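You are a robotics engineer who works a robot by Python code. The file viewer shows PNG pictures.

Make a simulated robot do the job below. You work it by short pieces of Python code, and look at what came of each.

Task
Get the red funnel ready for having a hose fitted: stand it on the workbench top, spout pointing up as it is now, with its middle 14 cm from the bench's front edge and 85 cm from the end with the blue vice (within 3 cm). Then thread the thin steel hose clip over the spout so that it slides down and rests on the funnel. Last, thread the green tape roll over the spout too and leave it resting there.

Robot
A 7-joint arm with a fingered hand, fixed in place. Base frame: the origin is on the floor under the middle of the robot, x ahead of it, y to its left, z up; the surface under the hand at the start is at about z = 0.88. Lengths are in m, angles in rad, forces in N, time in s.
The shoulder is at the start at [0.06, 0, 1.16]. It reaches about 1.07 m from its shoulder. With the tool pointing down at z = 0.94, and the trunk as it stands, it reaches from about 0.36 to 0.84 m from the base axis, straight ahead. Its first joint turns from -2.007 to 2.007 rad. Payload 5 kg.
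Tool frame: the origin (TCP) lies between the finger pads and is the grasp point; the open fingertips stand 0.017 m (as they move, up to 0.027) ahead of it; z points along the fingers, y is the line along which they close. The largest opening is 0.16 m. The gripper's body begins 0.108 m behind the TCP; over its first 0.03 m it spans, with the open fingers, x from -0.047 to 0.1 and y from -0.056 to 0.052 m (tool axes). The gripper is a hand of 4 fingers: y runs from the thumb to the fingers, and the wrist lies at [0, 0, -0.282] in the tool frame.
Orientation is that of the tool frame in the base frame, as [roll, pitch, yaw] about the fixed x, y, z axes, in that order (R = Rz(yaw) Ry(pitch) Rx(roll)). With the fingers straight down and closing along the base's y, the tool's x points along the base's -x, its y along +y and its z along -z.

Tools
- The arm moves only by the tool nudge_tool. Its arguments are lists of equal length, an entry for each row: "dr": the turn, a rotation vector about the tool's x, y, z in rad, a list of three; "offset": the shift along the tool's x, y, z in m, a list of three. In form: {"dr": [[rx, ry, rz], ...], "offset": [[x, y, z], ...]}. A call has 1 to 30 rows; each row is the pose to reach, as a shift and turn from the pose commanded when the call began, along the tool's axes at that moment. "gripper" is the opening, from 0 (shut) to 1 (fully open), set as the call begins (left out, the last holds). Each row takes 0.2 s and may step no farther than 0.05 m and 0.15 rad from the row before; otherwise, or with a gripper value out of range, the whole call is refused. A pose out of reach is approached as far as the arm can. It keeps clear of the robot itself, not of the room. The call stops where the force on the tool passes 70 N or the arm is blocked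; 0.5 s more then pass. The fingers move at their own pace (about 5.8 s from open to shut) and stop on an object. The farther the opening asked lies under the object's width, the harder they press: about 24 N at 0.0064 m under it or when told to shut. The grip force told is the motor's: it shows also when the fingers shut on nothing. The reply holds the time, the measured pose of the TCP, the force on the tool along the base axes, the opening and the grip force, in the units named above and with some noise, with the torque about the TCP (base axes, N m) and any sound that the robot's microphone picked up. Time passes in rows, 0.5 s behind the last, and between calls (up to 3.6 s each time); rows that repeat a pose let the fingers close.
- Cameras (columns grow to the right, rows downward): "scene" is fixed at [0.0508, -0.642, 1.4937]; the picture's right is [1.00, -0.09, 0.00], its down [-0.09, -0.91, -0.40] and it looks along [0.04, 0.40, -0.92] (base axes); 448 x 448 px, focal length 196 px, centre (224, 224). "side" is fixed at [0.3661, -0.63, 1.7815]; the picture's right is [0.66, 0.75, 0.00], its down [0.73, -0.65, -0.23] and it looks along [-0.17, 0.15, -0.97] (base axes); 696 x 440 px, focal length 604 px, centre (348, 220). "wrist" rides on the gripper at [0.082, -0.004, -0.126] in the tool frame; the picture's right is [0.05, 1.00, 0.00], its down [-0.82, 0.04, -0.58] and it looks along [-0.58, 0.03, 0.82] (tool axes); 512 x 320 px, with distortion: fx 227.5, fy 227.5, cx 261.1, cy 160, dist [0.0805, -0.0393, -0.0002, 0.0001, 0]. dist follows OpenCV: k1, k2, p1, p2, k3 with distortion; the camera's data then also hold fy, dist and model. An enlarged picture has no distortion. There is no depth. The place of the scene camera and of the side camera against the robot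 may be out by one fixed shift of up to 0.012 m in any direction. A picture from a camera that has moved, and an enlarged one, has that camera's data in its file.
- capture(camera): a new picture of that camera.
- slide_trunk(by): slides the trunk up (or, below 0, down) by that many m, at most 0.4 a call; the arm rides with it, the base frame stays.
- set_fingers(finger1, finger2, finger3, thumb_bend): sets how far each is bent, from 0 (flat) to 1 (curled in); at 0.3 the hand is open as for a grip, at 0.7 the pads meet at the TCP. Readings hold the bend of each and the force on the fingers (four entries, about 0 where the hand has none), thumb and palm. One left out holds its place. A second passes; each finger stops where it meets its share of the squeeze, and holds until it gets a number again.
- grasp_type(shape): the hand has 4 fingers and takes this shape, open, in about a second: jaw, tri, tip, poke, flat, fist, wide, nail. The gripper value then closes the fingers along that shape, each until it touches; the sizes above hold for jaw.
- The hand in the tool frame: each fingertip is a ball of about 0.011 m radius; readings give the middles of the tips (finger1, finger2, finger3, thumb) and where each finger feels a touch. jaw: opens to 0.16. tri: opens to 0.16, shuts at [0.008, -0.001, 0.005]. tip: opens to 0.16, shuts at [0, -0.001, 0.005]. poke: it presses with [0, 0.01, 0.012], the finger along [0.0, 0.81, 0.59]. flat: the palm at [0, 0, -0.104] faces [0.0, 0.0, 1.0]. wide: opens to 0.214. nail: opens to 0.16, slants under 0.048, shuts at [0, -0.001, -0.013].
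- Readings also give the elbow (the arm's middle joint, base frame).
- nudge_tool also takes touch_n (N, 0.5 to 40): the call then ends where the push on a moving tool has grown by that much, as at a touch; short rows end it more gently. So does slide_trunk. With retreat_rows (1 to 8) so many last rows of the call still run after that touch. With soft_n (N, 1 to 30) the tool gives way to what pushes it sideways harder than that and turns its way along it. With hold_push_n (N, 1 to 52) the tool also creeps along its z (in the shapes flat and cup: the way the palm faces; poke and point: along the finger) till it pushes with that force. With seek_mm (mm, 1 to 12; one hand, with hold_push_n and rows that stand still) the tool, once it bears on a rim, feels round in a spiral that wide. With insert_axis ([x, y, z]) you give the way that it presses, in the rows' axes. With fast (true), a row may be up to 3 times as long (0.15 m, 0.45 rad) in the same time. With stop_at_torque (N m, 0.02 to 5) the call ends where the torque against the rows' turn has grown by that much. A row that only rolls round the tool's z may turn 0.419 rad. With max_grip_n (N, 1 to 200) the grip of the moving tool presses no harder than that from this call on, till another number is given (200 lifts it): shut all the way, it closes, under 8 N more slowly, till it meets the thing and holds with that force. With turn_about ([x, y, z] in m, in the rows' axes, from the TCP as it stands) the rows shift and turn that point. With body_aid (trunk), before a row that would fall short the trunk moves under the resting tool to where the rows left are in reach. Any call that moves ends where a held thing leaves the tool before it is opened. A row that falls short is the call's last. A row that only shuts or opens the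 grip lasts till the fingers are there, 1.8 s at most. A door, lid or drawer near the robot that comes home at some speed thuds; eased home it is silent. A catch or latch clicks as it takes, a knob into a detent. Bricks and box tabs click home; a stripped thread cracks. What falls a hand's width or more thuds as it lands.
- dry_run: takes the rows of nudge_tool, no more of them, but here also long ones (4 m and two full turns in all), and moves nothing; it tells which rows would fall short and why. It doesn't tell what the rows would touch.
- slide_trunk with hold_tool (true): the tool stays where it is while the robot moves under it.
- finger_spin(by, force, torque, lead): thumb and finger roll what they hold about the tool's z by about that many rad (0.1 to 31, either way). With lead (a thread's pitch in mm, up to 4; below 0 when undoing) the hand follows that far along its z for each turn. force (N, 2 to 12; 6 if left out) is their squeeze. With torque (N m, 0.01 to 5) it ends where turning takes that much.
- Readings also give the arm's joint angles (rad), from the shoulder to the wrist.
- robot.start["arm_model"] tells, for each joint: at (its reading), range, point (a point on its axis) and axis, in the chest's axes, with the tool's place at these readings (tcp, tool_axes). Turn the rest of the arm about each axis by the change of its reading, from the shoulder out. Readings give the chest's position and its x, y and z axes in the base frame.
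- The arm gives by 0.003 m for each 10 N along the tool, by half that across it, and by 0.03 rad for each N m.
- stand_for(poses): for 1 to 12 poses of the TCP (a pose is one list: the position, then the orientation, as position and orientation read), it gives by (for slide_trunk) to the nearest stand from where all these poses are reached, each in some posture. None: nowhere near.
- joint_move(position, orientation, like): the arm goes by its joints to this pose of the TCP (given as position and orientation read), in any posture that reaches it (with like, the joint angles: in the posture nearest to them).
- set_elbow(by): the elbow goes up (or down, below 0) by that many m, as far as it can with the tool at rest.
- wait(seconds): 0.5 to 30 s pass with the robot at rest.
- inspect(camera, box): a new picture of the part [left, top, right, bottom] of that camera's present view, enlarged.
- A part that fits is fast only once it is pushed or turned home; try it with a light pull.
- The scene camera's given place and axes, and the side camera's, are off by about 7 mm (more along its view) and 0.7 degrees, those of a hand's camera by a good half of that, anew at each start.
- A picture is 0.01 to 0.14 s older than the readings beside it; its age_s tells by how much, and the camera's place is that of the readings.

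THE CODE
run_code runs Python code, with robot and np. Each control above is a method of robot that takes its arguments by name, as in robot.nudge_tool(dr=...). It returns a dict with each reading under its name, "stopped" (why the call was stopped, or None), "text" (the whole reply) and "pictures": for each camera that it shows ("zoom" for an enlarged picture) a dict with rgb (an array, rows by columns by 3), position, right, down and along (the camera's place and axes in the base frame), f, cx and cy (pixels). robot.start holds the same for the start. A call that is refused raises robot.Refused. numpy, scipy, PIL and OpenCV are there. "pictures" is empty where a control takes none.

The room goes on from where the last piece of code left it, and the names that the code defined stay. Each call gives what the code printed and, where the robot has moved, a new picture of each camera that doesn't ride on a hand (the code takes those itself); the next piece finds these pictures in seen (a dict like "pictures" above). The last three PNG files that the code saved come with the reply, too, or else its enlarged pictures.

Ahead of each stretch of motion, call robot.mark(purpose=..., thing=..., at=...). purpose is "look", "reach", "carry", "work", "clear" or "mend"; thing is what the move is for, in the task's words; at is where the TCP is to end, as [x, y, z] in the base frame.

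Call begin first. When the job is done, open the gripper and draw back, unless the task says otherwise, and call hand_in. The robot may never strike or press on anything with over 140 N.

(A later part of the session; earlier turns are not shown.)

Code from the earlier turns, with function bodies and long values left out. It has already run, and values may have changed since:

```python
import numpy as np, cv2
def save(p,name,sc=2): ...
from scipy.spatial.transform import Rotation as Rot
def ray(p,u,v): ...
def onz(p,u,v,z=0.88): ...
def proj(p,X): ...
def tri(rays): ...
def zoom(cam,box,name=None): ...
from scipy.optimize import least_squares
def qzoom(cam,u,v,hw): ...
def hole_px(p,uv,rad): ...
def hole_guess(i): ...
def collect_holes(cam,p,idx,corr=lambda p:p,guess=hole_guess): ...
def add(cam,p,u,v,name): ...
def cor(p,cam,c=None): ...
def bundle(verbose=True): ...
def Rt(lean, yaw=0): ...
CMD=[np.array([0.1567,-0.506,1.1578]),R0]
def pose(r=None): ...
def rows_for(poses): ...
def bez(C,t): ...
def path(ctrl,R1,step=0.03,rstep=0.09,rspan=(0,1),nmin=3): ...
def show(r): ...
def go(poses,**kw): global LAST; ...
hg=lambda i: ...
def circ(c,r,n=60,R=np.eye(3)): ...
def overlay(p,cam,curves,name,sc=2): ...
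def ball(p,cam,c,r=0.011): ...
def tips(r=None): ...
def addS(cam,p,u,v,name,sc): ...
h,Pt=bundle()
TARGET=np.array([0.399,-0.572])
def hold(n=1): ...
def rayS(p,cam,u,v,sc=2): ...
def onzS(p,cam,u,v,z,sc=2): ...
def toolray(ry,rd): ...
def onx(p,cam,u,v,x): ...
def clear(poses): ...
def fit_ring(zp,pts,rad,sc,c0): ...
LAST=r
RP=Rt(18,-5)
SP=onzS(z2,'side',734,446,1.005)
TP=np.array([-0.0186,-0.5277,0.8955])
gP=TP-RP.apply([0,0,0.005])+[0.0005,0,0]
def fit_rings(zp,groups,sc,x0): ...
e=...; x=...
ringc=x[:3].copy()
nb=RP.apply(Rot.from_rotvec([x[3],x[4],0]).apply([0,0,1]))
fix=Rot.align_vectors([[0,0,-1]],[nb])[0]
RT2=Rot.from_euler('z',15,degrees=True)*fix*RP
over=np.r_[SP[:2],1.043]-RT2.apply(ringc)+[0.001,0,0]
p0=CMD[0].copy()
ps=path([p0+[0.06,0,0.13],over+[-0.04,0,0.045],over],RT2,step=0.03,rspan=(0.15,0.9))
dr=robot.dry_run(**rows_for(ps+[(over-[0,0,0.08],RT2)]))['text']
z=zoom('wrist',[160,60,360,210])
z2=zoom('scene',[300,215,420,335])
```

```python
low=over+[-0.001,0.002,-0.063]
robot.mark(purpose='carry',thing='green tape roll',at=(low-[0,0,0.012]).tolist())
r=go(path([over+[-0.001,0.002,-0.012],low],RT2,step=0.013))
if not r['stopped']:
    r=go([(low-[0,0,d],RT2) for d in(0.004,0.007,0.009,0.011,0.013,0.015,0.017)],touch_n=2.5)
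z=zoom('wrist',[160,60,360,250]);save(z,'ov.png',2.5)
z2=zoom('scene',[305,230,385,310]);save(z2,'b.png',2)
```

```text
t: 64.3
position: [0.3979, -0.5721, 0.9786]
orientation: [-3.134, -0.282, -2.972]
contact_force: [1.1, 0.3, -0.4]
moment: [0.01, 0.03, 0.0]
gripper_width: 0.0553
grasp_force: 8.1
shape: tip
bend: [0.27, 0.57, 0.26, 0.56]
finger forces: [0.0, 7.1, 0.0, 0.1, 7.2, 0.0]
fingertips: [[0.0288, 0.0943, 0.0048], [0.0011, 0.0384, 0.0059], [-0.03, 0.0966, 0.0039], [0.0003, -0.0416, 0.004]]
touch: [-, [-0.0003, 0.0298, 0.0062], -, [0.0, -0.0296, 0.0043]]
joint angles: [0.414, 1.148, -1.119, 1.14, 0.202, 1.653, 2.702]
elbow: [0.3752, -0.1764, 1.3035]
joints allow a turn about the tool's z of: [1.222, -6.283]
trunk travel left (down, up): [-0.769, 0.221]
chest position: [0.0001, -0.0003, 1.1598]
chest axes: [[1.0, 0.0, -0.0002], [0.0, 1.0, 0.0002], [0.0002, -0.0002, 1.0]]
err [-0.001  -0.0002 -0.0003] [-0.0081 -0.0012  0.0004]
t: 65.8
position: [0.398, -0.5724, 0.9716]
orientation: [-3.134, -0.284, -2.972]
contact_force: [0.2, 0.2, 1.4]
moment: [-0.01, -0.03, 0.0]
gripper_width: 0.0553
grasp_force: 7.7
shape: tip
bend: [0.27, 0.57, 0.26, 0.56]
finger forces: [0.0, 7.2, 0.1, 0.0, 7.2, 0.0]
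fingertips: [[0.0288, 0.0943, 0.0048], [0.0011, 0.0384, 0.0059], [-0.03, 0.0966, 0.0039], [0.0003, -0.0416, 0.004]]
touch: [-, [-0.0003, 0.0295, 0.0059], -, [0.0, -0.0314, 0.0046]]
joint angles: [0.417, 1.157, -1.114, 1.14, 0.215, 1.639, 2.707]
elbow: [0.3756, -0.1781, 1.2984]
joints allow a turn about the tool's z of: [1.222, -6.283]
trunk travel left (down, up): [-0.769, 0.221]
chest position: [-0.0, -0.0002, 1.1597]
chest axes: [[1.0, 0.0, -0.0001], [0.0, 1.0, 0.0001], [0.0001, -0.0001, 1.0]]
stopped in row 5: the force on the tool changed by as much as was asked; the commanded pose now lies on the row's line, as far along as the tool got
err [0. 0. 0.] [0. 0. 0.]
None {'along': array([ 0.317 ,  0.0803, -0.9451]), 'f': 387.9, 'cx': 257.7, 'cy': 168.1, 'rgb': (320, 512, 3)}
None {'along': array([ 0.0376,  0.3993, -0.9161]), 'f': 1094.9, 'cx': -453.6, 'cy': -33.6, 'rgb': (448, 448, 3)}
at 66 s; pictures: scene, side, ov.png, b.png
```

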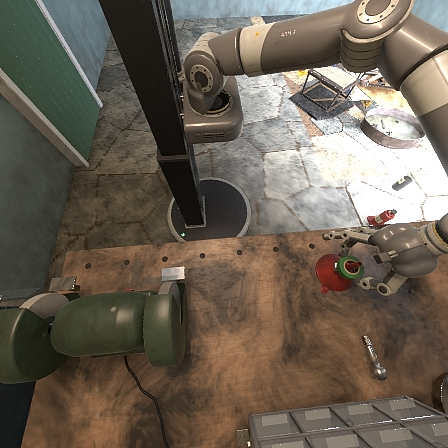

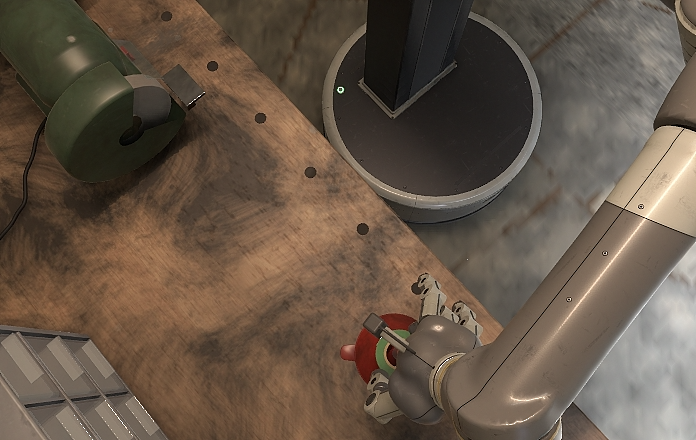

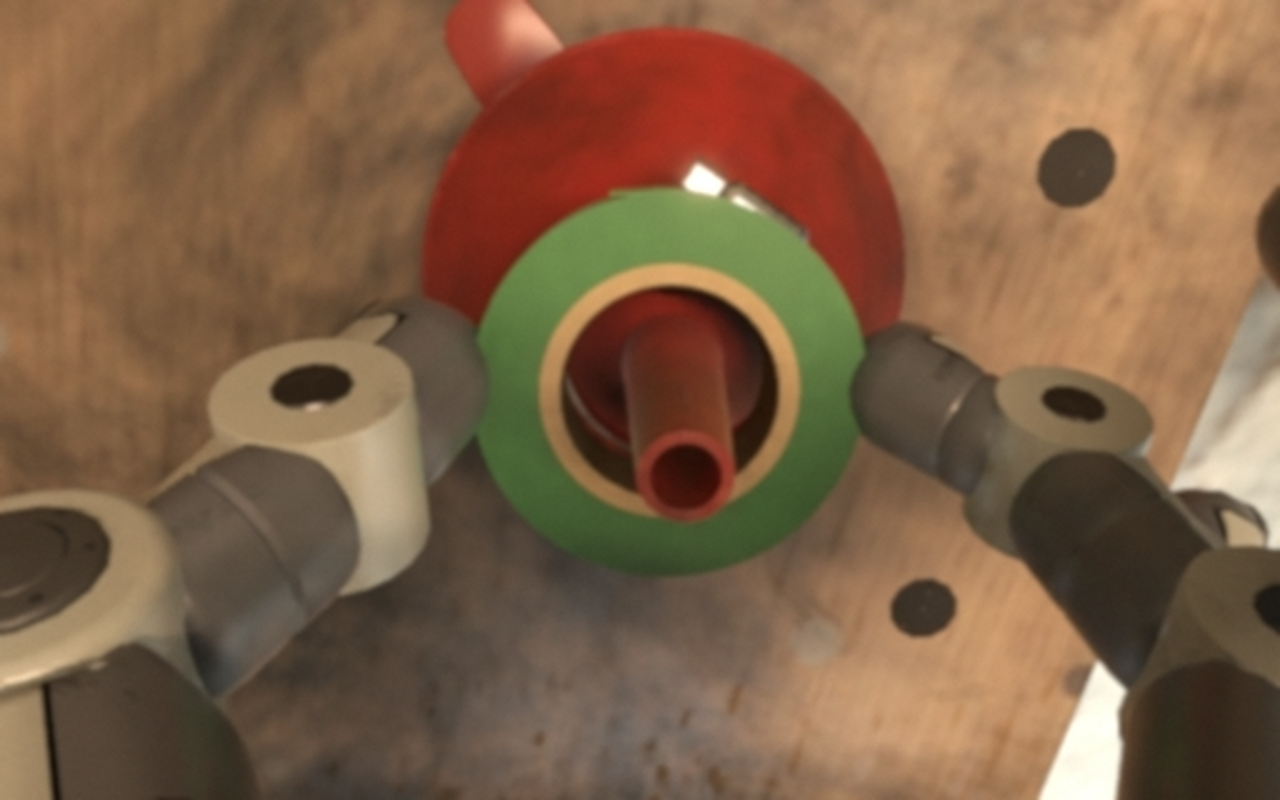

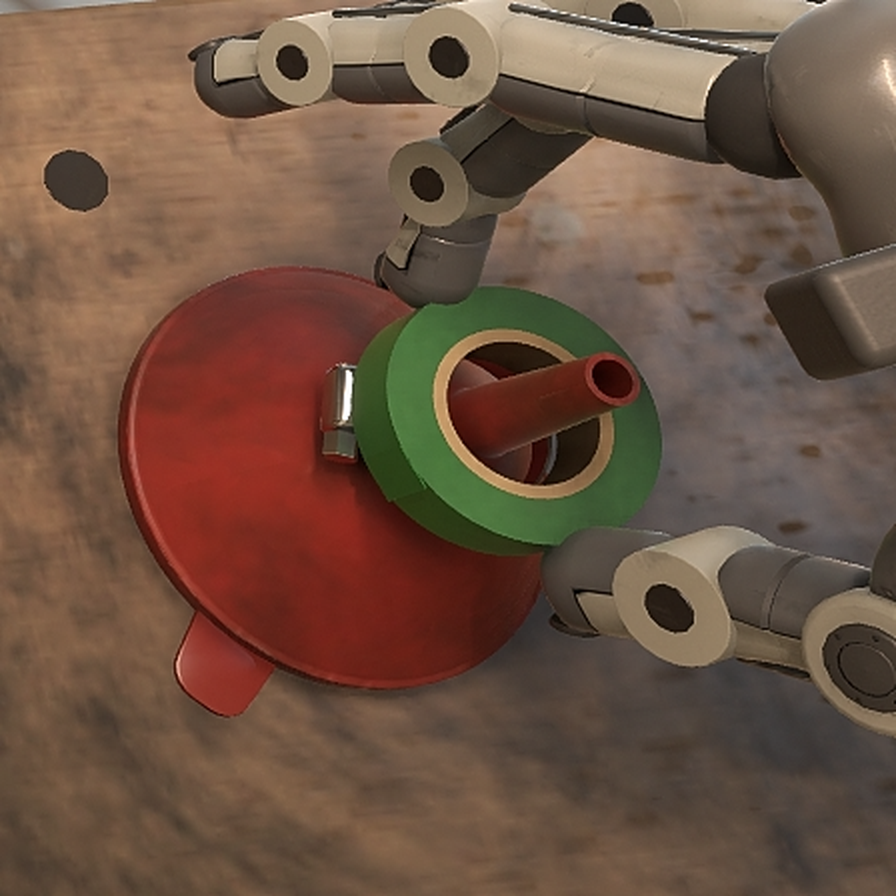

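```python
CMD[1]=RT2
p0=CMD[0].copy();fin=np.array([0.29,-0.52,1.14])
robot.mark(purpose='clear',thing='green tape roll',at=fin.tolist())
r=go(hold(6)+path([p0+[0.005,0,0.12],fin],Rt(0,0),step=0.026,rspan=(0.3,1)),gripper=1.0)
z=zoom('wrist',[170,60,310,180]);save(z,'a.png',2.5)
z2=zoom('scene',[305,235,385,315]);save(z2,'b.png',2)
z3=zoom('side',[330,280,540,420]);overlay(z3,'side',[circ([*TARGET,0.883],0.0575)],'c.png',2)
```

```text
t: 71.2
position: [0.2893, -0.5211, 1.1411]
orientation: [3.138, 0.003, 3.14]
contact_force: [0.5, 0.3, 0.1]
moment: [0.02, -0.02, -0.01]
gripper_width: 0.1601
grasp_force: 0.1
shape: tip
bend: [0.03, 0.3, 0.01, 0.26]
finger forces: [0.1, 0.0, 0.1, 0.1, 0.1, 0.1]
fingertips: [[0.0304, 0.1223, -0.0124], [0.0004, 0.0921, 0.006], [-0.0306, 0.1243, -0.0145], [0.0002, -0.0928, 0.0039]]
joint angles: [0.358, 0.71, -1.264, 1.492, 0.152, 1.728, 2.539]
elbow: [0.2926, -0.1251, 1.4463]
joints allow a turn about the tool's z of: [1.571, -6.109]
trunk travel left (down, up): [-0.769, 0.221]
chest position: [-0.0002, -0.0004, 1.1598]
chest axes: [[1.0, 0.0, 0.0001], [0.0, 1.0, 0.0003], [-0.0001, -0.0003, 1.0]]
err [-0.0007 -0.0011  0.0011] [-0.0036 -0.003   0.0016]
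None {'along': array([ 0.5803,  0.0325, -0.8138]), 'f': 614.2, 'cx': 311.6, 'cy': 266.1, 'rgb': (320, 512, 3)}
None {'along': array([ 0.0376,  0.3993, -0.9161]), 'f': 1094.9, 'cx': -453.6, 'cy': -61.6, 'rgb': (448, 448, 3)}
None {'along': array([-0.1698,  0.1501, -0.974 ]), 'f': 1899.7, 'cx': 74.6, 'cy': -188.6, 'rgb': (440, 696, 3)}
at 71 s; pictures: scene, side, a.png, b.png, c.png
```

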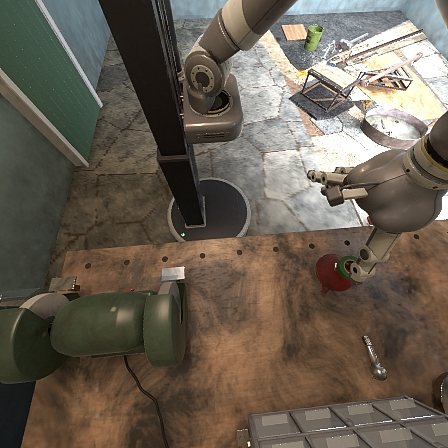

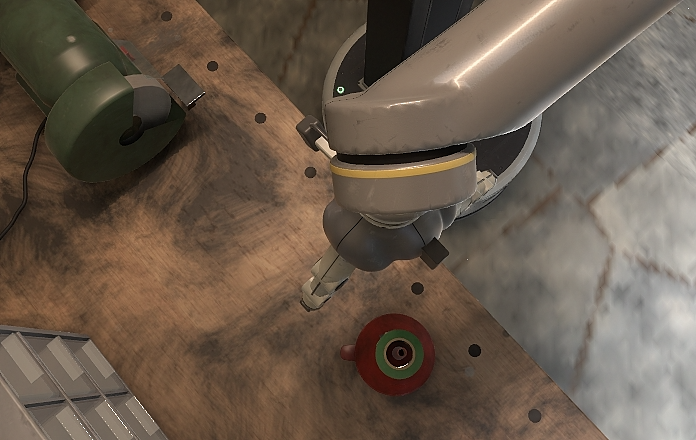

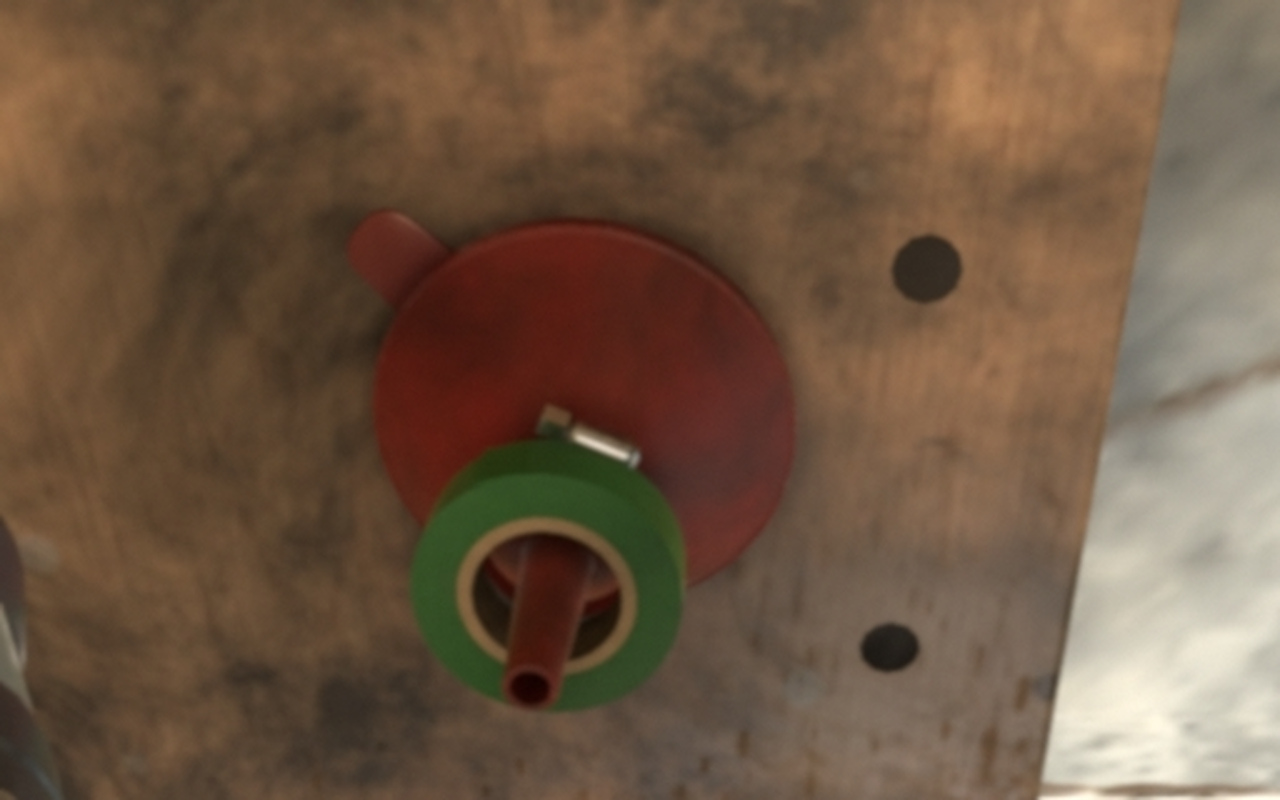

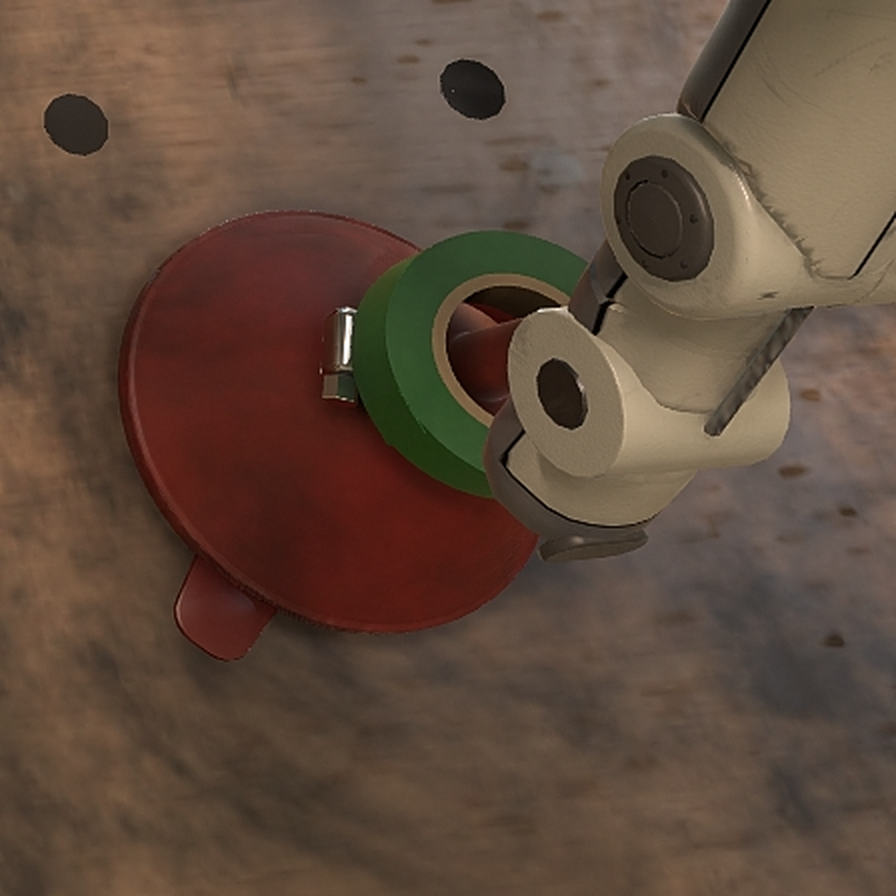

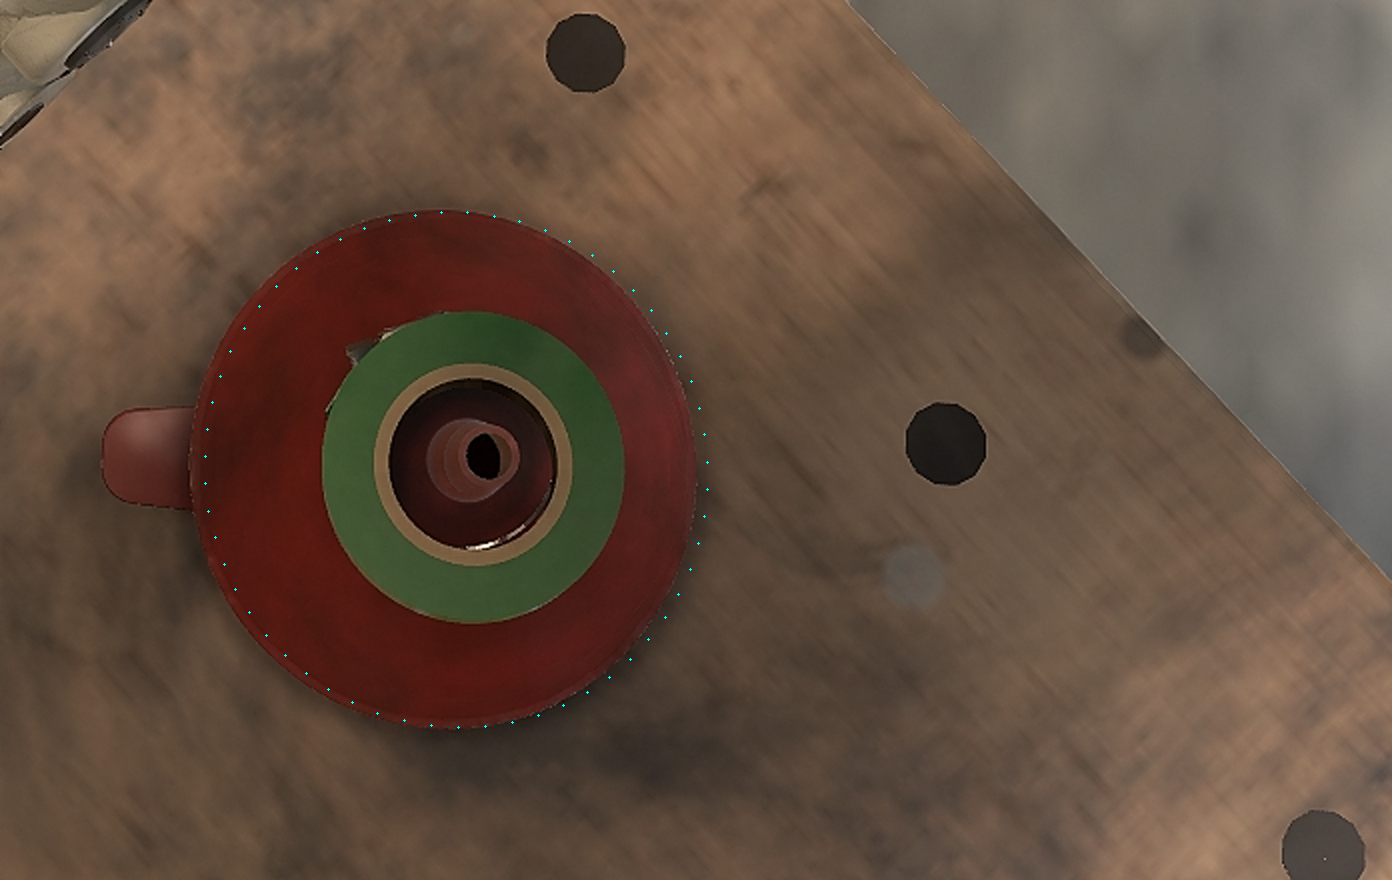

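```python
F=onzS(z3,'side',489,453,1.005);E=[onzS(z3,'side',u,v,0.88) for u,v in[(851,0),(1391,578)]]
d=(E[1]-E[0])[:2];d/=np.linalg.norm(d);v=(F-E[0])[:2]
print('funnel',F,'from front edge',abs(d[0]*v[1]-d[1]*v[0]))
ze2=zoom('wrist',[170,230,314,320])
overlay(ze2,'wrist',[np.array([[F[0]+D,y,0.88] for y in np.linspace(-0.8,-0.58,20)]) for D in(0.82,0.85,0.88)]+[circ(h[:3]+i*h[3]*np.array([1,h[4],0]),0.0095,16) for i in(5,6,7)],'e.png',2.5)
```

```text
funnel [ 0.3962 -0.5734  1.005 ] from front edge 0.1439127819136325
None {'along': array([ 0.5803,  0.0325, -0.8138]), 'f': 820.7, 'cx': 323.1, 'cy': -244.8, 'rgb': (320, 512, 3)}
at 71 s; pictures: e.png
```

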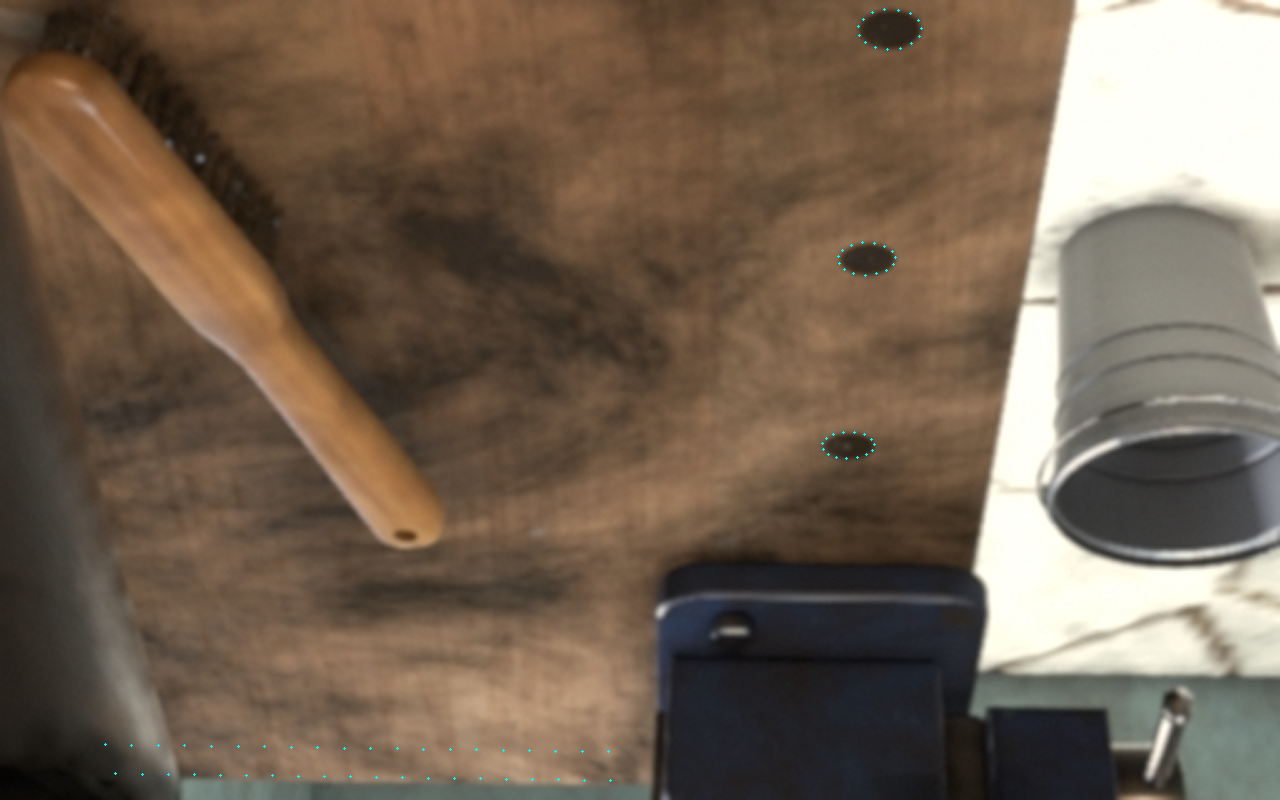

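Request:
hand_in()

```text
Handed in.
```

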